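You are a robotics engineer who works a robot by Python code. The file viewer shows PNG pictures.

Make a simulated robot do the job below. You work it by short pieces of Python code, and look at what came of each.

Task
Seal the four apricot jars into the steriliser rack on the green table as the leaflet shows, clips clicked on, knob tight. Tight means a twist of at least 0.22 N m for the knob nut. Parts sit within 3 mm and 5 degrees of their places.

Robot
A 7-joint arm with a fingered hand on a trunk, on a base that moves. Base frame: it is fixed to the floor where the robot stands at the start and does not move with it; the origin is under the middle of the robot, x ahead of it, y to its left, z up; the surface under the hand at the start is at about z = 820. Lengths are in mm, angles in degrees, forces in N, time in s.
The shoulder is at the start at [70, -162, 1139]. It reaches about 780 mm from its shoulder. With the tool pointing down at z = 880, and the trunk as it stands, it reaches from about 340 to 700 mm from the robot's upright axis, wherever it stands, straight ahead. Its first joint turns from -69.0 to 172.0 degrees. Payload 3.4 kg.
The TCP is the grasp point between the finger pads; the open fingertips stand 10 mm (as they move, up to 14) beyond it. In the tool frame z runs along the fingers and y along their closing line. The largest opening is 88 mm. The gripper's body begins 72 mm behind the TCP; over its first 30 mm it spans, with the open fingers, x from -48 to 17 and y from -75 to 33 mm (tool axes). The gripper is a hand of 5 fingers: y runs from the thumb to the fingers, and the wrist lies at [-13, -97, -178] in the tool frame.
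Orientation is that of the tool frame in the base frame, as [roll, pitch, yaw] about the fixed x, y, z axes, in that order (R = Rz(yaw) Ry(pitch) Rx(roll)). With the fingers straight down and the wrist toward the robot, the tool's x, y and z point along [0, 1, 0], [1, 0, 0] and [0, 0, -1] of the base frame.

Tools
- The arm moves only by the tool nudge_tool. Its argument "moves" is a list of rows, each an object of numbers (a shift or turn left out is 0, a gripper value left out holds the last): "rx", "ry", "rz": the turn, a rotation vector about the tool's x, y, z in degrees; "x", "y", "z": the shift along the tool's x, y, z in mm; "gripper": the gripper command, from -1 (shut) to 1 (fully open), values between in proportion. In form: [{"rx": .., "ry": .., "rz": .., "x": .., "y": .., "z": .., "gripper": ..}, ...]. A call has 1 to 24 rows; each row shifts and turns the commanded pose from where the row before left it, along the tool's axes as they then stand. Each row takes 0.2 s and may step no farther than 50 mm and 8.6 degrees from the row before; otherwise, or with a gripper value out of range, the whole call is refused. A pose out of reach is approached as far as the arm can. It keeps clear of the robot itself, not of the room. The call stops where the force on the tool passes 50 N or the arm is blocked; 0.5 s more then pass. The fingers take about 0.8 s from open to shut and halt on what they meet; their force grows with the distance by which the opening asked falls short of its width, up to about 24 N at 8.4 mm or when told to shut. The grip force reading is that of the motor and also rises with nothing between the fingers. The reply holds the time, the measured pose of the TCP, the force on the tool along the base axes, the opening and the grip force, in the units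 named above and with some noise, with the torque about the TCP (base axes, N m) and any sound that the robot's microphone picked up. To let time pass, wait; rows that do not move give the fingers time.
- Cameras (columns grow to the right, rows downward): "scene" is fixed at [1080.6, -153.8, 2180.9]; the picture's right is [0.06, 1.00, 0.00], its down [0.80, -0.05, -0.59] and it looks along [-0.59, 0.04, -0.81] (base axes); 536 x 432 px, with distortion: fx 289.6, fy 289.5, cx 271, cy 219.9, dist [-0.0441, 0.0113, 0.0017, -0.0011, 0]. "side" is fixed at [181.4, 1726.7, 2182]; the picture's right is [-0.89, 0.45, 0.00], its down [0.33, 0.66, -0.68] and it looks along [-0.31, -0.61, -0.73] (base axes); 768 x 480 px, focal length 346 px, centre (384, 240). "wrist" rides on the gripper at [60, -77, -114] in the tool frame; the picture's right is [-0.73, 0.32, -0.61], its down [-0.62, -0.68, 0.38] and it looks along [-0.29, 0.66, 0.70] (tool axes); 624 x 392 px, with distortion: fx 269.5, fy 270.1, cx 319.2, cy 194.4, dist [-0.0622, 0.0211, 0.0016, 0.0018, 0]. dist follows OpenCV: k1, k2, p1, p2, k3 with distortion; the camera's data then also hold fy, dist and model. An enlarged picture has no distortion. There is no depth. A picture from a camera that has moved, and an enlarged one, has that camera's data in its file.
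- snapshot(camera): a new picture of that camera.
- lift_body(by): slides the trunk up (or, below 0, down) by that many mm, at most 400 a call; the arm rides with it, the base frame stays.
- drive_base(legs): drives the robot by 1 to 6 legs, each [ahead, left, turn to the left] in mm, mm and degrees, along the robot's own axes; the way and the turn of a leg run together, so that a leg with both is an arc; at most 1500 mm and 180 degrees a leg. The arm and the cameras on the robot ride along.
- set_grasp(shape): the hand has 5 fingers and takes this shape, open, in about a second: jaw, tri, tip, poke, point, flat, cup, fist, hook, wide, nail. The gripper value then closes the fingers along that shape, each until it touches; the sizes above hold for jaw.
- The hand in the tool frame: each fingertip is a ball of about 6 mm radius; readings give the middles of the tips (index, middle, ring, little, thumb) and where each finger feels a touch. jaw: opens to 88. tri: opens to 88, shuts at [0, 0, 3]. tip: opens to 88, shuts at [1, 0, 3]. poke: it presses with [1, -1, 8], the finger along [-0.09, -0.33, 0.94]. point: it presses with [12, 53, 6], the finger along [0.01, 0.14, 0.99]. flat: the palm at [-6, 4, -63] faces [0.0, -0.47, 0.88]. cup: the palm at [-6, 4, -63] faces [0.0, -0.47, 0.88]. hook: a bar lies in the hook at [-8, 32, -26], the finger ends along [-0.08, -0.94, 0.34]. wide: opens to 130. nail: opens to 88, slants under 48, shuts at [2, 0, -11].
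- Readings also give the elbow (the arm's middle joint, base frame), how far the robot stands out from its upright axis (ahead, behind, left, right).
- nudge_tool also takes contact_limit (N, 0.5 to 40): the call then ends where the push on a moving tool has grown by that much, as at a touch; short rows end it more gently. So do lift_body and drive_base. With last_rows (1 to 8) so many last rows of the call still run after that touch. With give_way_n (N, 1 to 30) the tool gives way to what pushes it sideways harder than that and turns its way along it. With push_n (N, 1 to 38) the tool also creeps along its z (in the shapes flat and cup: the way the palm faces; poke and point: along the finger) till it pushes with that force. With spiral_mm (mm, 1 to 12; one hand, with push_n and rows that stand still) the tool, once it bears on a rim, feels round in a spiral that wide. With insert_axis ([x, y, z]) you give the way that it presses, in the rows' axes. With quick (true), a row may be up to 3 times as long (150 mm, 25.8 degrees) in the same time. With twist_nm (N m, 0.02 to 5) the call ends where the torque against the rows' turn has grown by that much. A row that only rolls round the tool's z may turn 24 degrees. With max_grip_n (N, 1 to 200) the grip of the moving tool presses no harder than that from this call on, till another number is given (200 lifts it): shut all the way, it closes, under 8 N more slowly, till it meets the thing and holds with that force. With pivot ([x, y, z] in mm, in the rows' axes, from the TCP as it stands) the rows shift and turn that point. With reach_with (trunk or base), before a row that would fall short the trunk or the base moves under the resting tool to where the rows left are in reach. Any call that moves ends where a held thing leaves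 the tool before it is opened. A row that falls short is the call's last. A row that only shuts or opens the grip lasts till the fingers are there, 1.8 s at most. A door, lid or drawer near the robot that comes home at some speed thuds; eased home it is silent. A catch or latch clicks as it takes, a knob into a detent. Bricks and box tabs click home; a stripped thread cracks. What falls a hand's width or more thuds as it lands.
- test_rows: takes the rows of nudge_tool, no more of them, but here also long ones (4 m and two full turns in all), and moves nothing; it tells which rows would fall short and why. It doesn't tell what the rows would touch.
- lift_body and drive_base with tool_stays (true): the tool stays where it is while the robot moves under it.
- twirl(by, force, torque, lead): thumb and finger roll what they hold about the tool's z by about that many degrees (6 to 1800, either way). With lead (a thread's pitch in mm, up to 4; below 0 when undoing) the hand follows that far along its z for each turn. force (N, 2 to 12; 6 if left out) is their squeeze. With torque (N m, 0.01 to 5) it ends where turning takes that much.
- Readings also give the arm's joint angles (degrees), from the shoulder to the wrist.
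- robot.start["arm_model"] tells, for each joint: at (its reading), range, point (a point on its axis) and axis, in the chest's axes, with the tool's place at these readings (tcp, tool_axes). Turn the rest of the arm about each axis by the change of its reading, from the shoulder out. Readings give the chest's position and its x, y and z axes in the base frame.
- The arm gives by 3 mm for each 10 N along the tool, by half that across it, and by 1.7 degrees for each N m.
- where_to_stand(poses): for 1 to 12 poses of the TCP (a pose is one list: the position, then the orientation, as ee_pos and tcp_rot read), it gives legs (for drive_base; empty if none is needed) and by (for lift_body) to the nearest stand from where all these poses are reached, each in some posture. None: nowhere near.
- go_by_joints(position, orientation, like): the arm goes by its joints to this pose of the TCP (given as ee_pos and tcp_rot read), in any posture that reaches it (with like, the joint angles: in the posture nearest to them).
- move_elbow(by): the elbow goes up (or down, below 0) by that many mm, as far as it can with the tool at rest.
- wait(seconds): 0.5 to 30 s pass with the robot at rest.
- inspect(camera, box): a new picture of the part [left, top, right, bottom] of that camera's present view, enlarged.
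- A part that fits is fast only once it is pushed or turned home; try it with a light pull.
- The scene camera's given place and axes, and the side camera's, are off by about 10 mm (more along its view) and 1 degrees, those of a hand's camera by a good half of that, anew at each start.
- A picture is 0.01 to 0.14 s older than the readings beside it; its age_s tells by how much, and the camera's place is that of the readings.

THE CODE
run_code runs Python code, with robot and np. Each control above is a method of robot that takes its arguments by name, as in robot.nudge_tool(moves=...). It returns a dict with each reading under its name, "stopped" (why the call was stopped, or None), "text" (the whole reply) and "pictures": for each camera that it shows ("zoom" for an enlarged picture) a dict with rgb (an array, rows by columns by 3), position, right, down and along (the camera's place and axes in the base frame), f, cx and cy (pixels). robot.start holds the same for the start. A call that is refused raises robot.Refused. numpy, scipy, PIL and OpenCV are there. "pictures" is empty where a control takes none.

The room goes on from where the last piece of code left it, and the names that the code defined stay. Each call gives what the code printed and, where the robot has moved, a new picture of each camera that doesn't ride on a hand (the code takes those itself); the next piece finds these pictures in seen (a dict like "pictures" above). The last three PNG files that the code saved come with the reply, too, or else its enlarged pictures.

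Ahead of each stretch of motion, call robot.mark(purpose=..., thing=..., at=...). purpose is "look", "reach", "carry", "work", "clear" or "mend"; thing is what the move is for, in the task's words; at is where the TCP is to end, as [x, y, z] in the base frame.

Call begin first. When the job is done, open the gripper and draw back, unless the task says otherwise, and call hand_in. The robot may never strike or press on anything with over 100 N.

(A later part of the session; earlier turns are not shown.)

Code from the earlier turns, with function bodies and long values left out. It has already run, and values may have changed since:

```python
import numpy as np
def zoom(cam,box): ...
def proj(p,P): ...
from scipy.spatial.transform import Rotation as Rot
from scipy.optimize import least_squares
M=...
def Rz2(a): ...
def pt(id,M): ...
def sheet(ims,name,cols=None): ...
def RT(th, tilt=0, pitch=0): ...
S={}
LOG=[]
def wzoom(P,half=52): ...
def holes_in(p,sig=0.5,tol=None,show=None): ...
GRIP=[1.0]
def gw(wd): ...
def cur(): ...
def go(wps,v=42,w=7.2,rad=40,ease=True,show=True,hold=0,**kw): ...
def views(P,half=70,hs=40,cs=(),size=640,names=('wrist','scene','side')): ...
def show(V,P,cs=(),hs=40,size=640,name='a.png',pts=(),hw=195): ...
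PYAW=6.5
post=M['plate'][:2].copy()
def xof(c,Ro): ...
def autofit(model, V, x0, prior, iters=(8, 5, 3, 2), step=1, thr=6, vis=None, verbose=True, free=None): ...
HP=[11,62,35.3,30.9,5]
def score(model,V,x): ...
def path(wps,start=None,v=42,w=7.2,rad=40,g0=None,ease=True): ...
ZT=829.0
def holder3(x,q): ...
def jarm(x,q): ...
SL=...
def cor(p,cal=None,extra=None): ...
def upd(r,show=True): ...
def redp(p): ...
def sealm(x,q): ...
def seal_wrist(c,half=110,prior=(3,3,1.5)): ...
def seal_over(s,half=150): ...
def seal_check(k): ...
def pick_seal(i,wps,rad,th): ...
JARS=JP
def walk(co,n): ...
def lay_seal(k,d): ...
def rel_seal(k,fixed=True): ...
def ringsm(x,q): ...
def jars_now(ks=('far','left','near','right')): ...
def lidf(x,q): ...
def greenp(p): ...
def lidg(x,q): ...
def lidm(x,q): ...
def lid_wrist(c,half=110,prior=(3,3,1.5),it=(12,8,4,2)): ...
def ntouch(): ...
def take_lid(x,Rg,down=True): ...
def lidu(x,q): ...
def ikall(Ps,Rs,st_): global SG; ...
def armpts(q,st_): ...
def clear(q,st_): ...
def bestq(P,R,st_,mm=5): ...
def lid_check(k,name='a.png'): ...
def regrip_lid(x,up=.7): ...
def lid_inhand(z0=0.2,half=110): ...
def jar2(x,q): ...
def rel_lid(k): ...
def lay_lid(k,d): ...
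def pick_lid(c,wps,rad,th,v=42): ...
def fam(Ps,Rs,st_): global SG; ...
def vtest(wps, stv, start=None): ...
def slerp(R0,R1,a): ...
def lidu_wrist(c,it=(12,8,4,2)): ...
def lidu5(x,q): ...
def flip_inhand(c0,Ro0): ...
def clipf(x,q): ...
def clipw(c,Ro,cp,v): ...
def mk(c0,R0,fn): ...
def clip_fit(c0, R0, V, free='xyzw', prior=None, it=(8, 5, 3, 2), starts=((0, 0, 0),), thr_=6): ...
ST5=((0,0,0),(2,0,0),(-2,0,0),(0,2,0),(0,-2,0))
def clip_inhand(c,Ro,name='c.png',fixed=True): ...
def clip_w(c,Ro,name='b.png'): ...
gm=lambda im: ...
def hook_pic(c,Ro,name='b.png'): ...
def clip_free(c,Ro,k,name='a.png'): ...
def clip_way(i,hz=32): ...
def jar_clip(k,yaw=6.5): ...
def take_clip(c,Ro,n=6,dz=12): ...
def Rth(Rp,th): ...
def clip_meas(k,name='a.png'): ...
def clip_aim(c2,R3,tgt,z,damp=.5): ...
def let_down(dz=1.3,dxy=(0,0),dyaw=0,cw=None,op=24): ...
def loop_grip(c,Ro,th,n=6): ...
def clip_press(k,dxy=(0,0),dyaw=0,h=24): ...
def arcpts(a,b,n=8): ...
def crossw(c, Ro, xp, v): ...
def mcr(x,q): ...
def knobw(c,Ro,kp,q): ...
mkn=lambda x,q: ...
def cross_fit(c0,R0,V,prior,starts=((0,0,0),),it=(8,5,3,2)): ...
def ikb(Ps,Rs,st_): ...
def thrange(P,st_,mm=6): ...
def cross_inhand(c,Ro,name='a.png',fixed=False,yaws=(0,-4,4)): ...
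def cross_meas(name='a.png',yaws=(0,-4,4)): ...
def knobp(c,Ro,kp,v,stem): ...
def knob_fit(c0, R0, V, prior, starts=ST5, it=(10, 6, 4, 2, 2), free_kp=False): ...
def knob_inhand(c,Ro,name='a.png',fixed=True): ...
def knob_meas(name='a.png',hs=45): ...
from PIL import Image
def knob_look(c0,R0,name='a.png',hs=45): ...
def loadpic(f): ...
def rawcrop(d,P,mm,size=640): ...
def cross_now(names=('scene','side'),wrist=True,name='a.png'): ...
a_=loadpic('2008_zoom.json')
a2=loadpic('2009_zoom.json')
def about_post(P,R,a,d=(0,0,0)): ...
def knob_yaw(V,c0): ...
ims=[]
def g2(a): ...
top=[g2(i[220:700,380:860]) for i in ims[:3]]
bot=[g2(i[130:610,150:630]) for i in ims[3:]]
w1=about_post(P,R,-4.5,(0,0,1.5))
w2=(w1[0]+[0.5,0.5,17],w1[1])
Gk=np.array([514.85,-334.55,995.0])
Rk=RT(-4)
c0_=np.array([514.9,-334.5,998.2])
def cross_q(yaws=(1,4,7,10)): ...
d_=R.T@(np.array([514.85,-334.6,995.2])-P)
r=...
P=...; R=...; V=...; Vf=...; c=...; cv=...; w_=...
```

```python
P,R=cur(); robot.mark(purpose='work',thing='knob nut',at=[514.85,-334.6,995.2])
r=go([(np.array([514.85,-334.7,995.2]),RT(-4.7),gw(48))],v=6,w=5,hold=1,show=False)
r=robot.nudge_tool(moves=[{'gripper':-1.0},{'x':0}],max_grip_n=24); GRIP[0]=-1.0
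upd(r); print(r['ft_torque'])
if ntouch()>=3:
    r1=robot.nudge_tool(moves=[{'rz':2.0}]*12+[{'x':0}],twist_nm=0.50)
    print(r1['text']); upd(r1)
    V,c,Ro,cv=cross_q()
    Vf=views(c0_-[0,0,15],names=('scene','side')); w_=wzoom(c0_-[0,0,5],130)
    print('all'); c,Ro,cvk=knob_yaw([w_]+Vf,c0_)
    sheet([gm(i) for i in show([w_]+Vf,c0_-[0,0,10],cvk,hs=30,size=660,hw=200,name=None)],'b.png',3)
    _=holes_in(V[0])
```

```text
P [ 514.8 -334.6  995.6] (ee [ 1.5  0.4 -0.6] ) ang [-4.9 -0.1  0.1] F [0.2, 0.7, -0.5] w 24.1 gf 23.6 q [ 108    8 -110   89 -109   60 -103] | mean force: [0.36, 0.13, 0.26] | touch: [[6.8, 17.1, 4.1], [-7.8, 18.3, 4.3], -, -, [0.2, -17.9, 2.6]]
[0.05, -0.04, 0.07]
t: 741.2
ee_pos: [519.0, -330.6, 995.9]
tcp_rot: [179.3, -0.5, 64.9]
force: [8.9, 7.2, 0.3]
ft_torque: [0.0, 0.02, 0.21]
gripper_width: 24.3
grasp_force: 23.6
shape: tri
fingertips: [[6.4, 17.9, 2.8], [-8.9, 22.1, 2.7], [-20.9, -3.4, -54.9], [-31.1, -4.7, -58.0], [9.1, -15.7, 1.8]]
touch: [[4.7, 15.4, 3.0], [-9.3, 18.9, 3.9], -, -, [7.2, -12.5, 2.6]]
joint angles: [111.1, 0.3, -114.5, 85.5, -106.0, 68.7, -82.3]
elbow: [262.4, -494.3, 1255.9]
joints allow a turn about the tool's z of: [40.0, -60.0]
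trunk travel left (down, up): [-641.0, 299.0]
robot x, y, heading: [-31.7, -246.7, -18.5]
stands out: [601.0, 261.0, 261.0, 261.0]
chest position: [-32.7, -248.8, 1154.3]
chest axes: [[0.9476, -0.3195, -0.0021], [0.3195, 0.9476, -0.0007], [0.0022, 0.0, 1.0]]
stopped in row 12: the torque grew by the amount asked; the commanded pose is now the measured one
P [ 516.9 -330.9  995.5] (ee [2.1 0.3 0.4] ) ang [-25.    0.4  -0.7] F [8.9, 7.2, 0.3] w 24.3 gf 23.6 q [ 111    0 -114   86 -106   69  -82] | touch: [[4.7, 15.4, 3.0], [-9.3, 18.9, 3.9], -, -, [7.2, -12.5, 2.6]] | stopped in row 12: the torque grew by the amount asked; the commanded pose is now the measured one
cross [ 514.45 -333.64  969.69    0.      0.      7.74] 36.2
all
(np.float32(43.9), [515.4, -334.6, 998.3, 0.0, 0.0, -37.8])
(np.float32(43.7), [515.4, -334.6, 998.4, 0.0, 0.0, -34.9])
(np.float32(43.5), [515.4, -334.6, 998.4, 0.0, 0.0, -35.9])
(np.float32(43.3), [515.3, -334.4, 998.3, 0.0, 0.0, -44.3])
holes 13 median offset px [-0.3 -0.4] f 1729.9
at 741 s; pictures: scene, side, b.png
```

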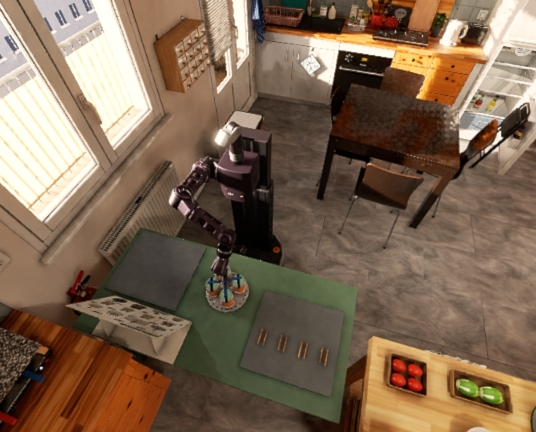

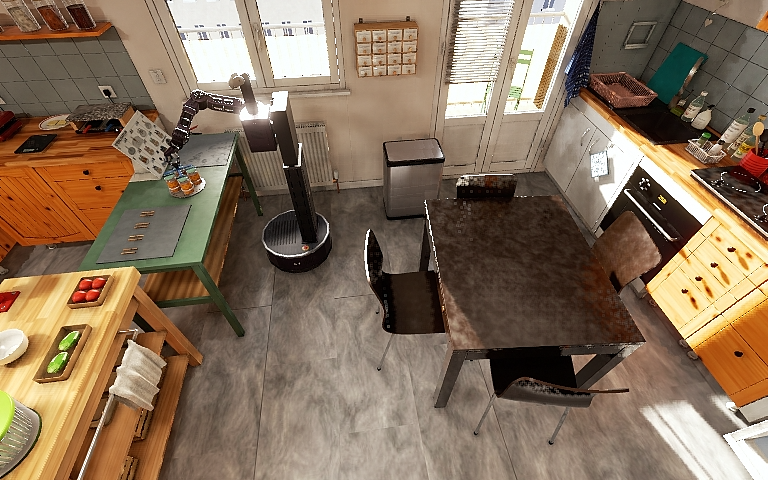

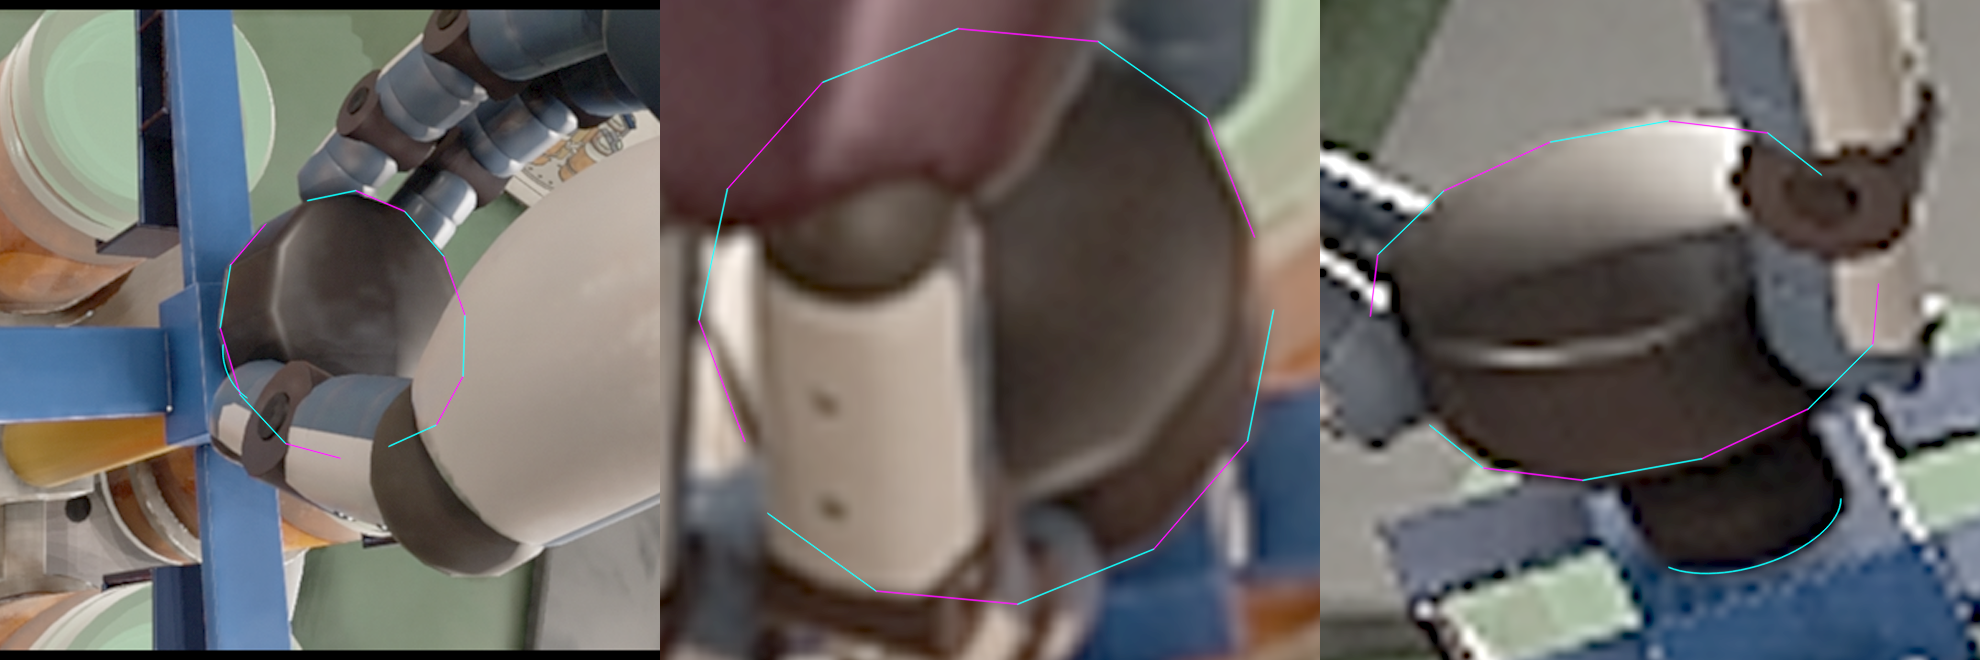

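```python
P,R=cur()
E=np.array([440,-400,1120.]); RE=RT(-15)
robot.mark(purpose='clear',thing='knob nut',at=[float(a) for a in E])
r=upd(robot.nudge_tool(moves=[{'gripper':gw(64)}])); GRIP[0]=gw(64)
print(S['fingertips'],ntouch())
P,R=cur()
wps=[(P+[-1,-2,45],R,1.0),(E,RE,1.0)]
rows,poses,g=path(wps,v=30,w=5,rad=30,ease=True)
print(len(rows)); print(robot.test_rows(moves=rows[:24])['text'])
```

```text
P [ 516.3 -331.8  996. ] (ee [1.2 0.3 0.2] ) ang [-25.4   0.4  -0.6] F [0.8, 0.5, -0.5] w 65.5 gf 0.0 q [ 111    0 -114   85 -106   69  -82] | mean force: [4.73, -0.57, 0.37]
[[6.7, 38.4, 3.9], [-7.5, 38.8, 4.7], [-20.9, -6.9, -47.3], [-31.8, -6.8, -52.8], [-0.3, -38.8, 2.9]] 0
10
every row is in reach
fingertips at the last pose, as now bent (base frame): [[478.0, -404.0, 1117.0], [475.0, -417.0, 1116.0], [429.0, -419.0, 1167.0], [426.0, -428.0, 1173.0], [402.0, -389.0, 1117.0]]
at 743 s; pictures: scene, side
```

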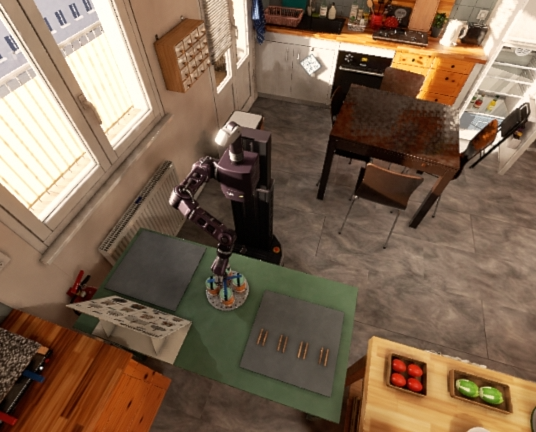

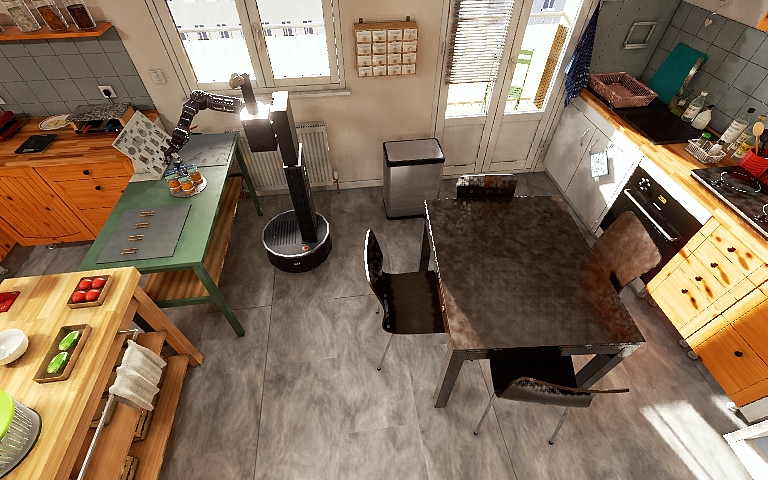

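```python
V,c,Ro,cv=cross_q()
_=holes_in(V[0]); _=holes_in(V[1])
W_=Image.new('RGB',(1900,1900))
for i,d in enumerate([a_,V[0],a2,V[1]]):
    W_.paste(rawcrop(d,np.r_[post,880],150,950),(950*(i%2),950*(i//2)))
W_.save('a.png')
```

```text
cross [ 513.47 -333.65  969.52    0.      0.      8.28] 28.2
holes 7 median offset px [-1.1 -8.1] f 1729.9
holes 7 median offset px [ 6.7 -1.7] f 2075.9
at 743 s; pictures: a.png
```

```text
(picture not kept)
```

```python
P,R=cur()
wps=[(P+[-4,-1,45],R,1.0),(E,RE,1.0)]
r=go(wps,v=28,w=5,rad=25,hold=1)
V=views(np.r_[post[0]-8,post[1],900],names=('scene','side'))
W_=Image.new('RGB',(1900,950))
for i,d in enumerate(V):
    W_.paste(rawcrop(d,np.r_[post[0]-8,post[1],890],140,950),(950*(i%2),950*(i//2)))
W_.save('a.png')
print(M,HP,SL,JARS)
```

```text
P [ 437.8 -400.5 1121.1] (ee [1.6 0.  0.6] ) ang [-15.8   0.1   0.3] F [0.2, 0.5, -0.2] w 83.5 gf 0.0 q [ 132   20 -113  105  -91   66  -98] | 
   off target [-2.2 -0.5  1.1] [ 0.1  0.3 -0.8] stopped: None
{'plate': array([ 515.06474563, -334.43417738,  828.86269615,  -16.06768434,   91.96647715,   29.97940751]), 'R': array([752.36693265, -19.63805221, -19.22503996, 184.04539205, 199.18402162]), 'L': array([ 367.99674483, -710.05682342,  -19.27202326,  183.94613563,  198.6238649 ]), 'zt': array([827.42331444]), 'tip': array([ 515.03338118, -334.30937244,  980.21297212]), 'lf0': array([ 803.16064883, -545.62245247, 1083.82258096]), 'lf1': array([ 661.03799648, -941.28412544, 1084.22194335]), 'lf2': array([ 520.52397435, -889.40652768,  825.52374397]), 'lf3': array([ 661.50407885, -494.86734953,  823.09349945]), 'ss': array([ 303.58952806, -772.91427742,  857.97166693]), 'hb': array([ 418.74154533, -811.21711592,  843.83365763]), 'cr': array([ 314.12271982, -573.8156883 ,  842.15206544]),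 'ls': array([ 241.36361335, -684.68909222,  909.40325399]), 'fr3': array([ 660.67674012, -504.49407549,  832.41411879]), 'fr2': array([ 526.61505815, -883.55686119,  831.59908665])} [11, 62, 35.3, 30.9, 5] {'far': array([ 576.54634765, -327.53639908]), 'left': array([ 508.06205637, -272.6701358 ]), 'near': array([ 453.19579308, -341.15442709]), 'right': array([ 521.68008437, -396.02069037])} {'right': array([ 522.3, -395.7]), 'far': array([ 576.6, -328.3]), 'left': array([ 508. , -272.5]), 'near': array([ 454.3, -340.7])}
at 746 s; pictures: scene, side, a.png
```

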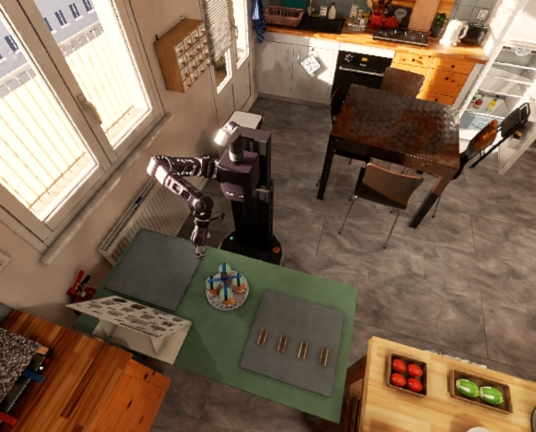

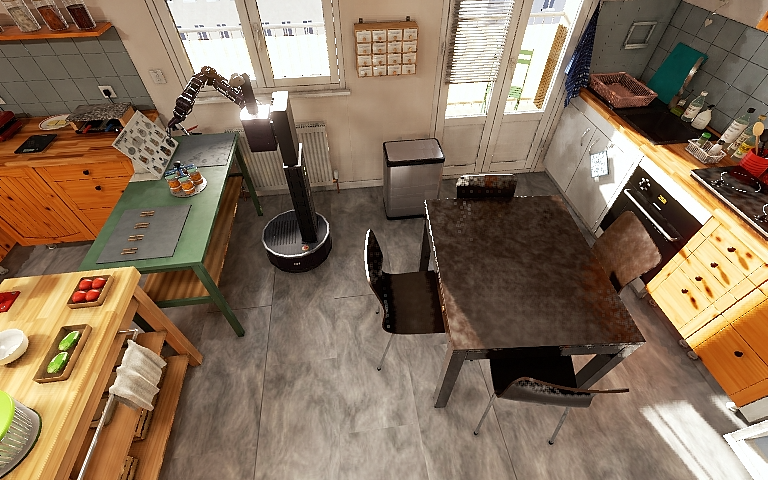

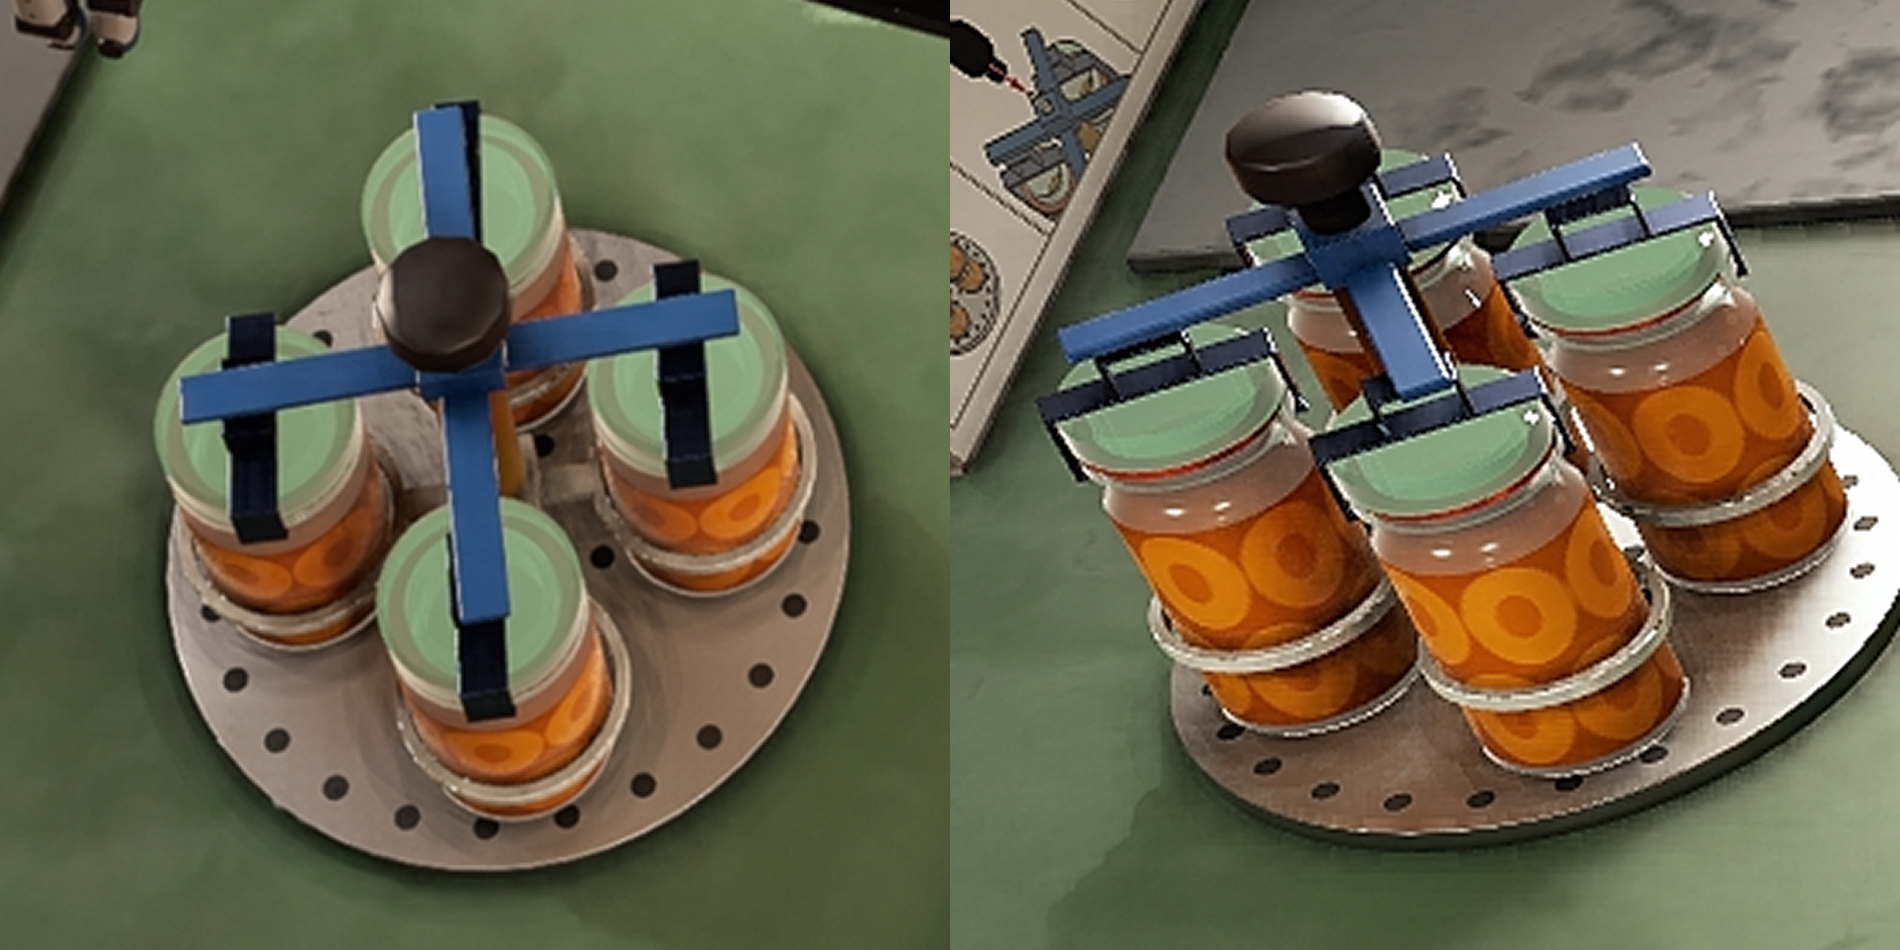

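```python
PL0=M['plate'].copy()
def plate_fit(V,guess):
    keep=M['plate'].copy(); M['plate']=np.array(guess,float); obs=[]
    for v_ in V: obs+=[(cor(v_),o[1],o[2:4]) for o in holes_in(v_)]
    def f(x):
        M2=dict(M); M2['plate']=np.r_[x[0],x[1],PL0[2],x[2],PL0[4:]]
        return np.concatenate([proj(q,pt(i,M2))-uv for q,i,uv in obs])
    s=least_squares(f,[guess[0],guess[1],guess[3]],loss='soft_l1'); M['plate']=keep
    print('plate',s.x.round(2),'rms',np.sqrt((s.fun**2).mean()).round(2),len(obs)); return s.x
x_old=plate_fit([a_,a2],PL0)
g_=PL0.copy(); g_[0]-=8.5
x_new=plate_fit(V,g_); g_[[0,1,3]]=x_new; x_new=plate_fit(V,g_)
dP=x_new-x_old; print('moved',dP.round(2))
postN=post+dP[:2]; yawN=PYAW+dP[2]
SLN={k:postN+Rz2(dP[2])@(SL[k]-post) for k in SL}
print(postN,yawN)
Vx=views(np.r_[postN,960],names=('scene','side'))
o=[cross_fit([*postN,969.6],Rot.from_euler('z',y,degrees=True).as_matrix(),Vx,[3,3,2,4],starts=((0,0,0),)) for y in (4,7,10)]
c,Ro,sc,cvx=max(o,key=lambda a:a[2]); print('cross vs post',(c[:2]-postN).round(1),'z',c[2].round(1),'yaw vs rack',(xof(c,Ro)[5]-yawN).round(1),round(sc,1))
c,Ro,sc,cvk=knob_fit(np.r_[postN,998.2],Rot.from_euler('z',-38,degrees=True).as_matrix(),Vx,[2,2,2,8,2,2],starts=((0,0,0),)); print('knob vs post',(c[:2]-postN).round(1),xof(c,Ro).round(1))
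ims=[]
for k in SLN:
    Vk=views(np.r_[SLN[k],890],names=('scene','side')); cc=[]
    for dx,dy in ((0,0),(2,0),(-2,0),(0,2),(0,-2)):
        xj=autofit(jarm,Vk,[SLN[k][0]+dx,SLN[k][1]+dy,ZT],[4,4,.1],iters=(8,4,2),verbose=False); cc.append((score(jarm,Vk,xj),xj))
    cc.sort(key=lambda a:-a[0]); print(k,'jar',[(round(float(a),1),(b[:2]-SLN[k]).round(1).tolist()) for a,b in cc[:3]])
    cq,Rq,sc,cv=clip_fit(np.r_[SLN[k],938.7],Rot.from_euler('z',yawN,degrees=True).as_matrix(),Vk,starts=ST5); print('   clip',(cq[:2]-SLN[k]).round(1),'z',cq[2].round(1),'yaw',(xof(cq,Rq)[5]-yawN).round(1),round(sc,1))
    xs=autofit(lidm,Vk,[*SLN[k],935.8,0,0],[3,3,1,1,1],iters=(8,4,2),thr=3,verbose=False); print('   lid',(xs[:2]-SLN[k]).round(1),'z',xs[2].round(1))
    ims+=show(Vk,cq-[0,0,8],cv,hs=55,size=480,name=None)
sheet([gm(i) for i in ims],'a.png',4)
Vh=views(np.r_[postN,870],names=('scene','side')); cc=[]
for dy in(-4,-2,0,2,4):
    xf=autofit(holder3,Vh,np.r_[postN,875,0,0,yawN+dy,62,35.3,30.9,5],(2,2,6,.5,.5,5,.01,.01,.01,.01),iters=(8,5,3,2),verbose=False); cc.append((score(holder3,Vh,xf),xf)); print('holder',round(cc[-1][0],1),(xf[:2]-postN).round(1),xf[2:5].round(1),'yaw',(xf[5]-yawN).round(1))
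xf=max(cc,key=lambda a:a[0])[1]
sheet([gm(i) for i in show(Vh,np.r_[postN,870],lambda z:list(holder3(xf,cor(z)).values()),hs=150,size=900,name=None)],'b.png',2)
```

```text
holes 14 median offset px [-0.4 -0.4] f 1729.9
holes 11 median offset px [ 0.  -0.1] f 2075.9
plate [ 514.85 -334.7   -16.08] rms 0.31 25
holes 14 median offset px [-1.3  1.3] f 1712.7
holes 11 median offset px [-2.   0.6] f 2075.9
plate [ 507.61 -334.91  -16.69] rms 0.36 25
holes 14 median offset px [ 0.1 -0.3] f 1712.7
holes 12 median offset px [-0.1  0.2] f 2075.9
plate [ 507.49 -334.74  -16.82] rms 0.31 26
moved [-7.35 -0.03 -0.74]
[ 507.71536551 -334.41105551] 5.756947037793882
cross vs post [-0.4  0.4] z 969.8 yaw vs rack 2.2 35.0
knob vs post [-0.2 -0.3] [ 507.5 -334.7  998.2   -1.3   -0.   -35. ]
far jar [(37.0, [-0.2, 1.8]), (36.8, [-0.2, 1.6]), (36.7, [0.3, 0.0])]
   clip [0.6 0.1] z 938.5 yaw 0.0 42.4
   lid [ 0.3 -0.3] z 936.0
left jar [(37.8, [0.5, -0.1]), (37.8, [0.5, -0.1]), (37.8, [0.5, -0.1])]
   clip [ 0.2 -0.2] z 938.7 yaw -0.4 43.7
   lid [0.8 1. ] z 935.9
near jar [(37.4, [1.0, -0.7]), (37.4, [1.1, -0.9]), (37.4, [1.1, -0.9])]
   clip [1.  0.3] z 939.2 yaw 1.2 34.3
   lid [ 1.2 -0.5] z 936.2
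right jar [(33.9, [0.5, -0.5]), (33.9, [0.5, -0.4]), (33.8, [0.5, -0.3])]
   clip [1.1 0. ] z 938.7 yaw -0.2 36.1
   lid [-0.2 -0.3] z 934.5
holder 29.9 [0.6 0.6] [876.5  -0.3   1.8] yaw -3.7
holder 31.2 [ 0.9 -1. ] [874.1   0.1   1.7] yaw -1.7
holder 33.5 [ 0.  -0.1] [874.9  -0.1   0.1] yaw 0.8
holder 33.5 [ 0.  -0.1] [875.   -0.2   0.1] yaw 0.9
holder 30.6 [0.9 0.7] [875.9  -0.2  -1.4] yaw 3.0
at 746 s; pictures: a.png, b.png
```

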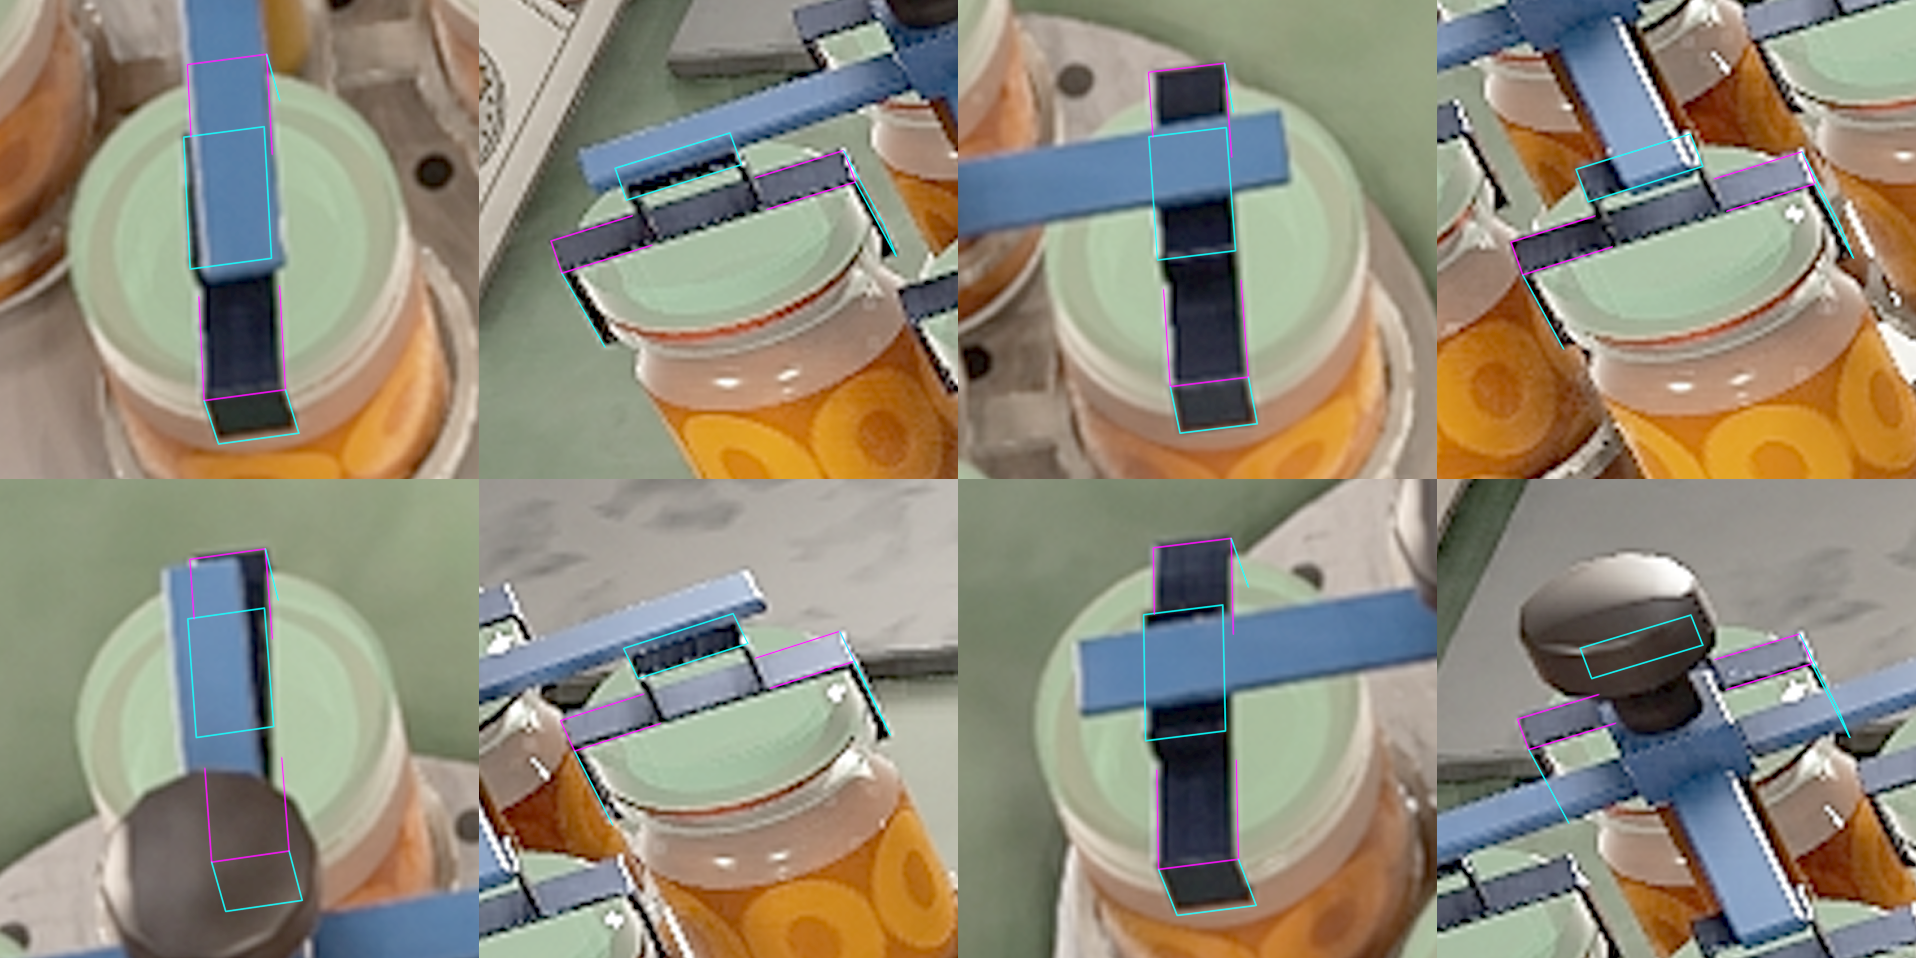

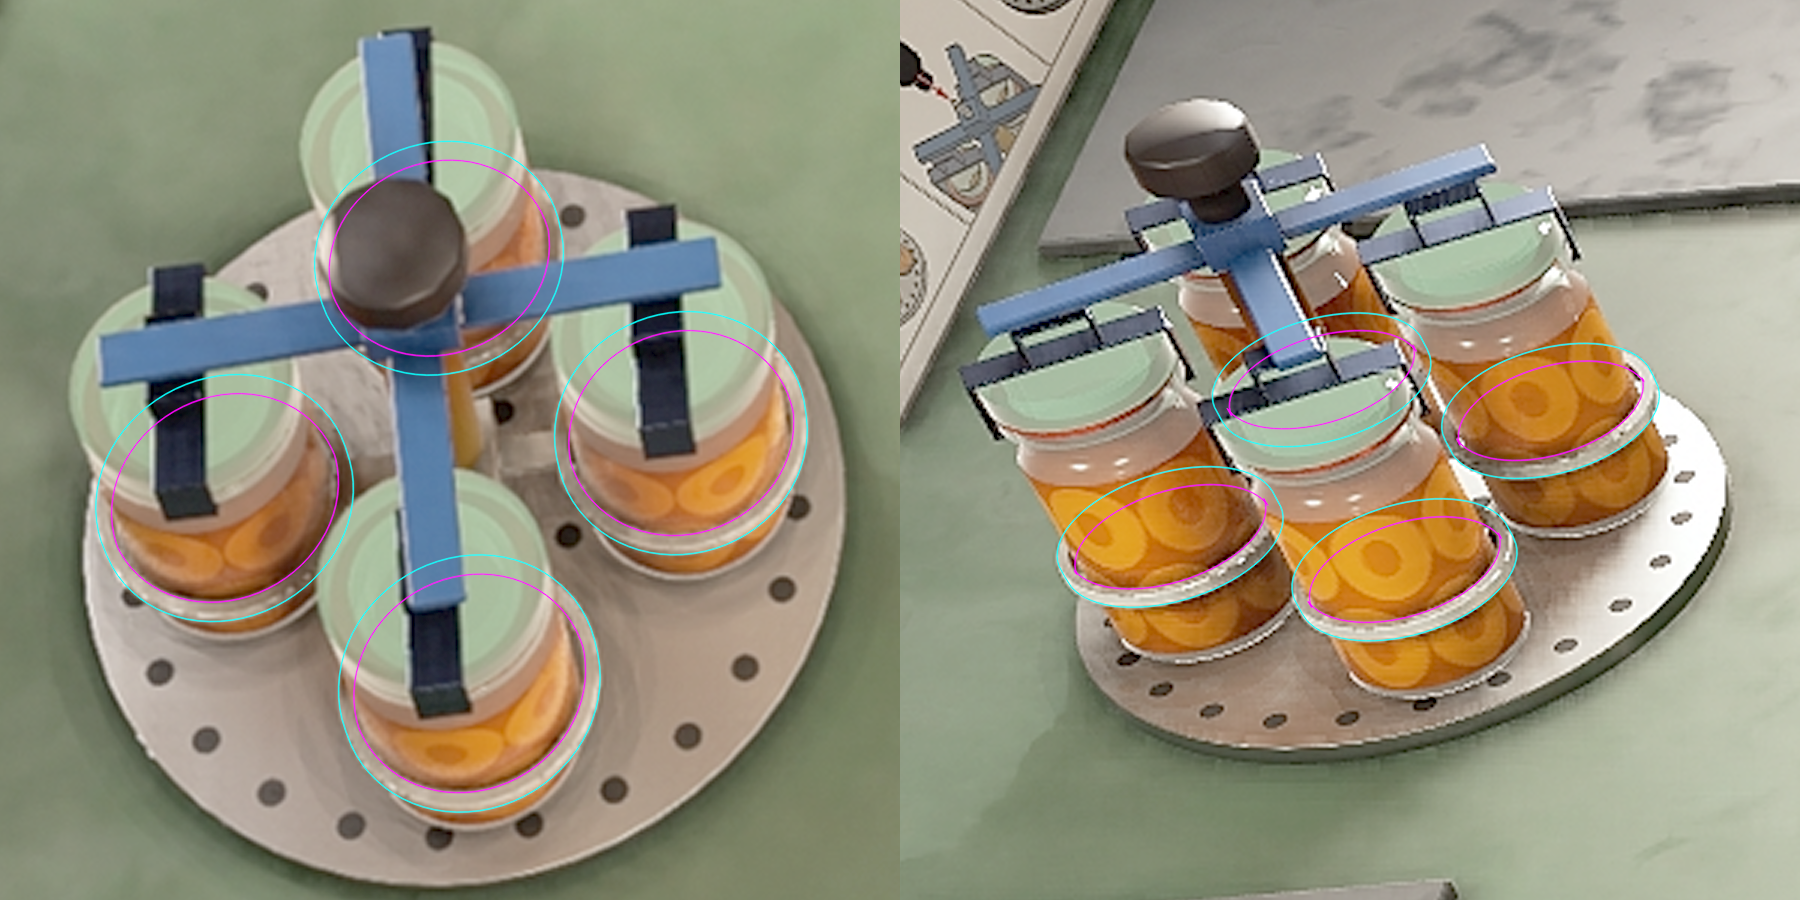

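```python
c,Ro,cvk=knob_yaw(Vx,np.r_[postN,998.2])
s0=np.array(Image.open('pics/000_scene.png').convert('RGB')); s1=robot.snapshot(camera='scene')['pictures']['scene']['rgb']
W_=Image.new('RGB',(1920,1500))
W_.paste(Image.fromarray(s0[215:432,55:375]).resize((960,651),Image.BICUBIC),(0,0)); W_.paste(Image.fromarray(s1[215:432,55:375]).resize((960,651),Image.BICUBIC),(960,0))
zl=zoom('side',[108,108,178,182]); W_.paste(Image.fromarray(zl['rgb']).crop((180,20,640,480)).resize((840,840),Image.BICUBIC),(0,660))
W_.paste(Image.fromarray(gm(show(Vx[:1],np.r_[postN,990],cvk,hs=45,size=840,name=None)[0])),(960,660))
W_.save('a.png')
```

```text
(np.float32(42.1), [507.6, -334.8, 998.3, 0.0, 0.0, -38.4])
(np.float32(42.0), [507.5, -334.9, 998.2, 0.0, 0.0, -35.2])
(np.float32(42.0), [507.5, -334.9, 998.2, 0.0, 0.0, -35.2])
(np.float32(41.9), [507.5, -334.9, 998.2, 0.0, 0.0, -36.2])
at 746 s; pictures: a.png
```

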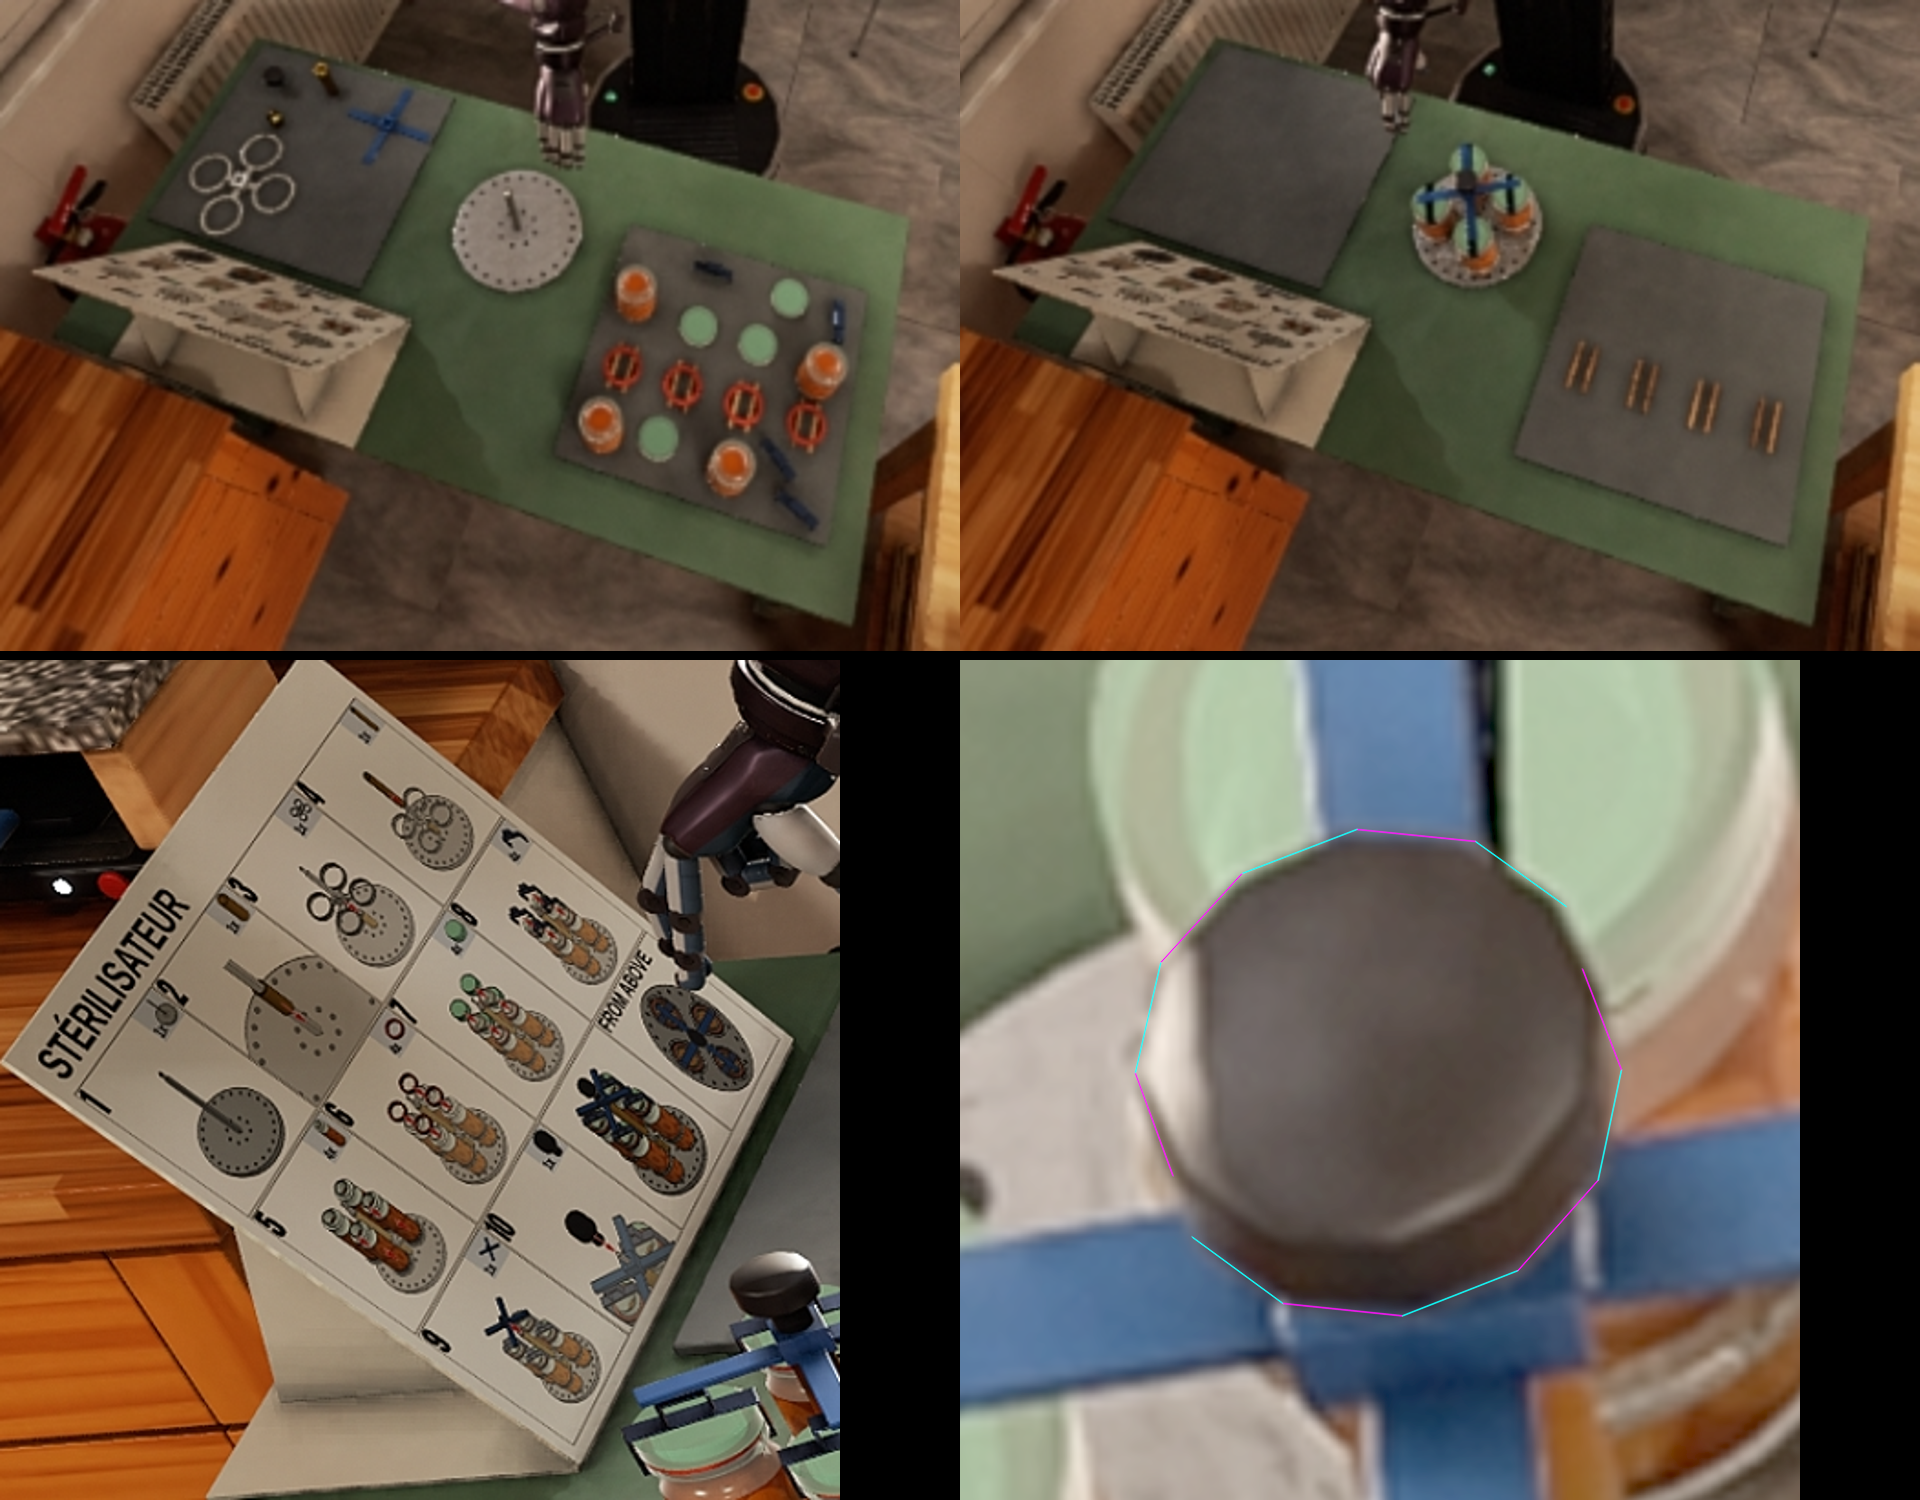

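Request:
hand_in()

```text
Handed in.
```

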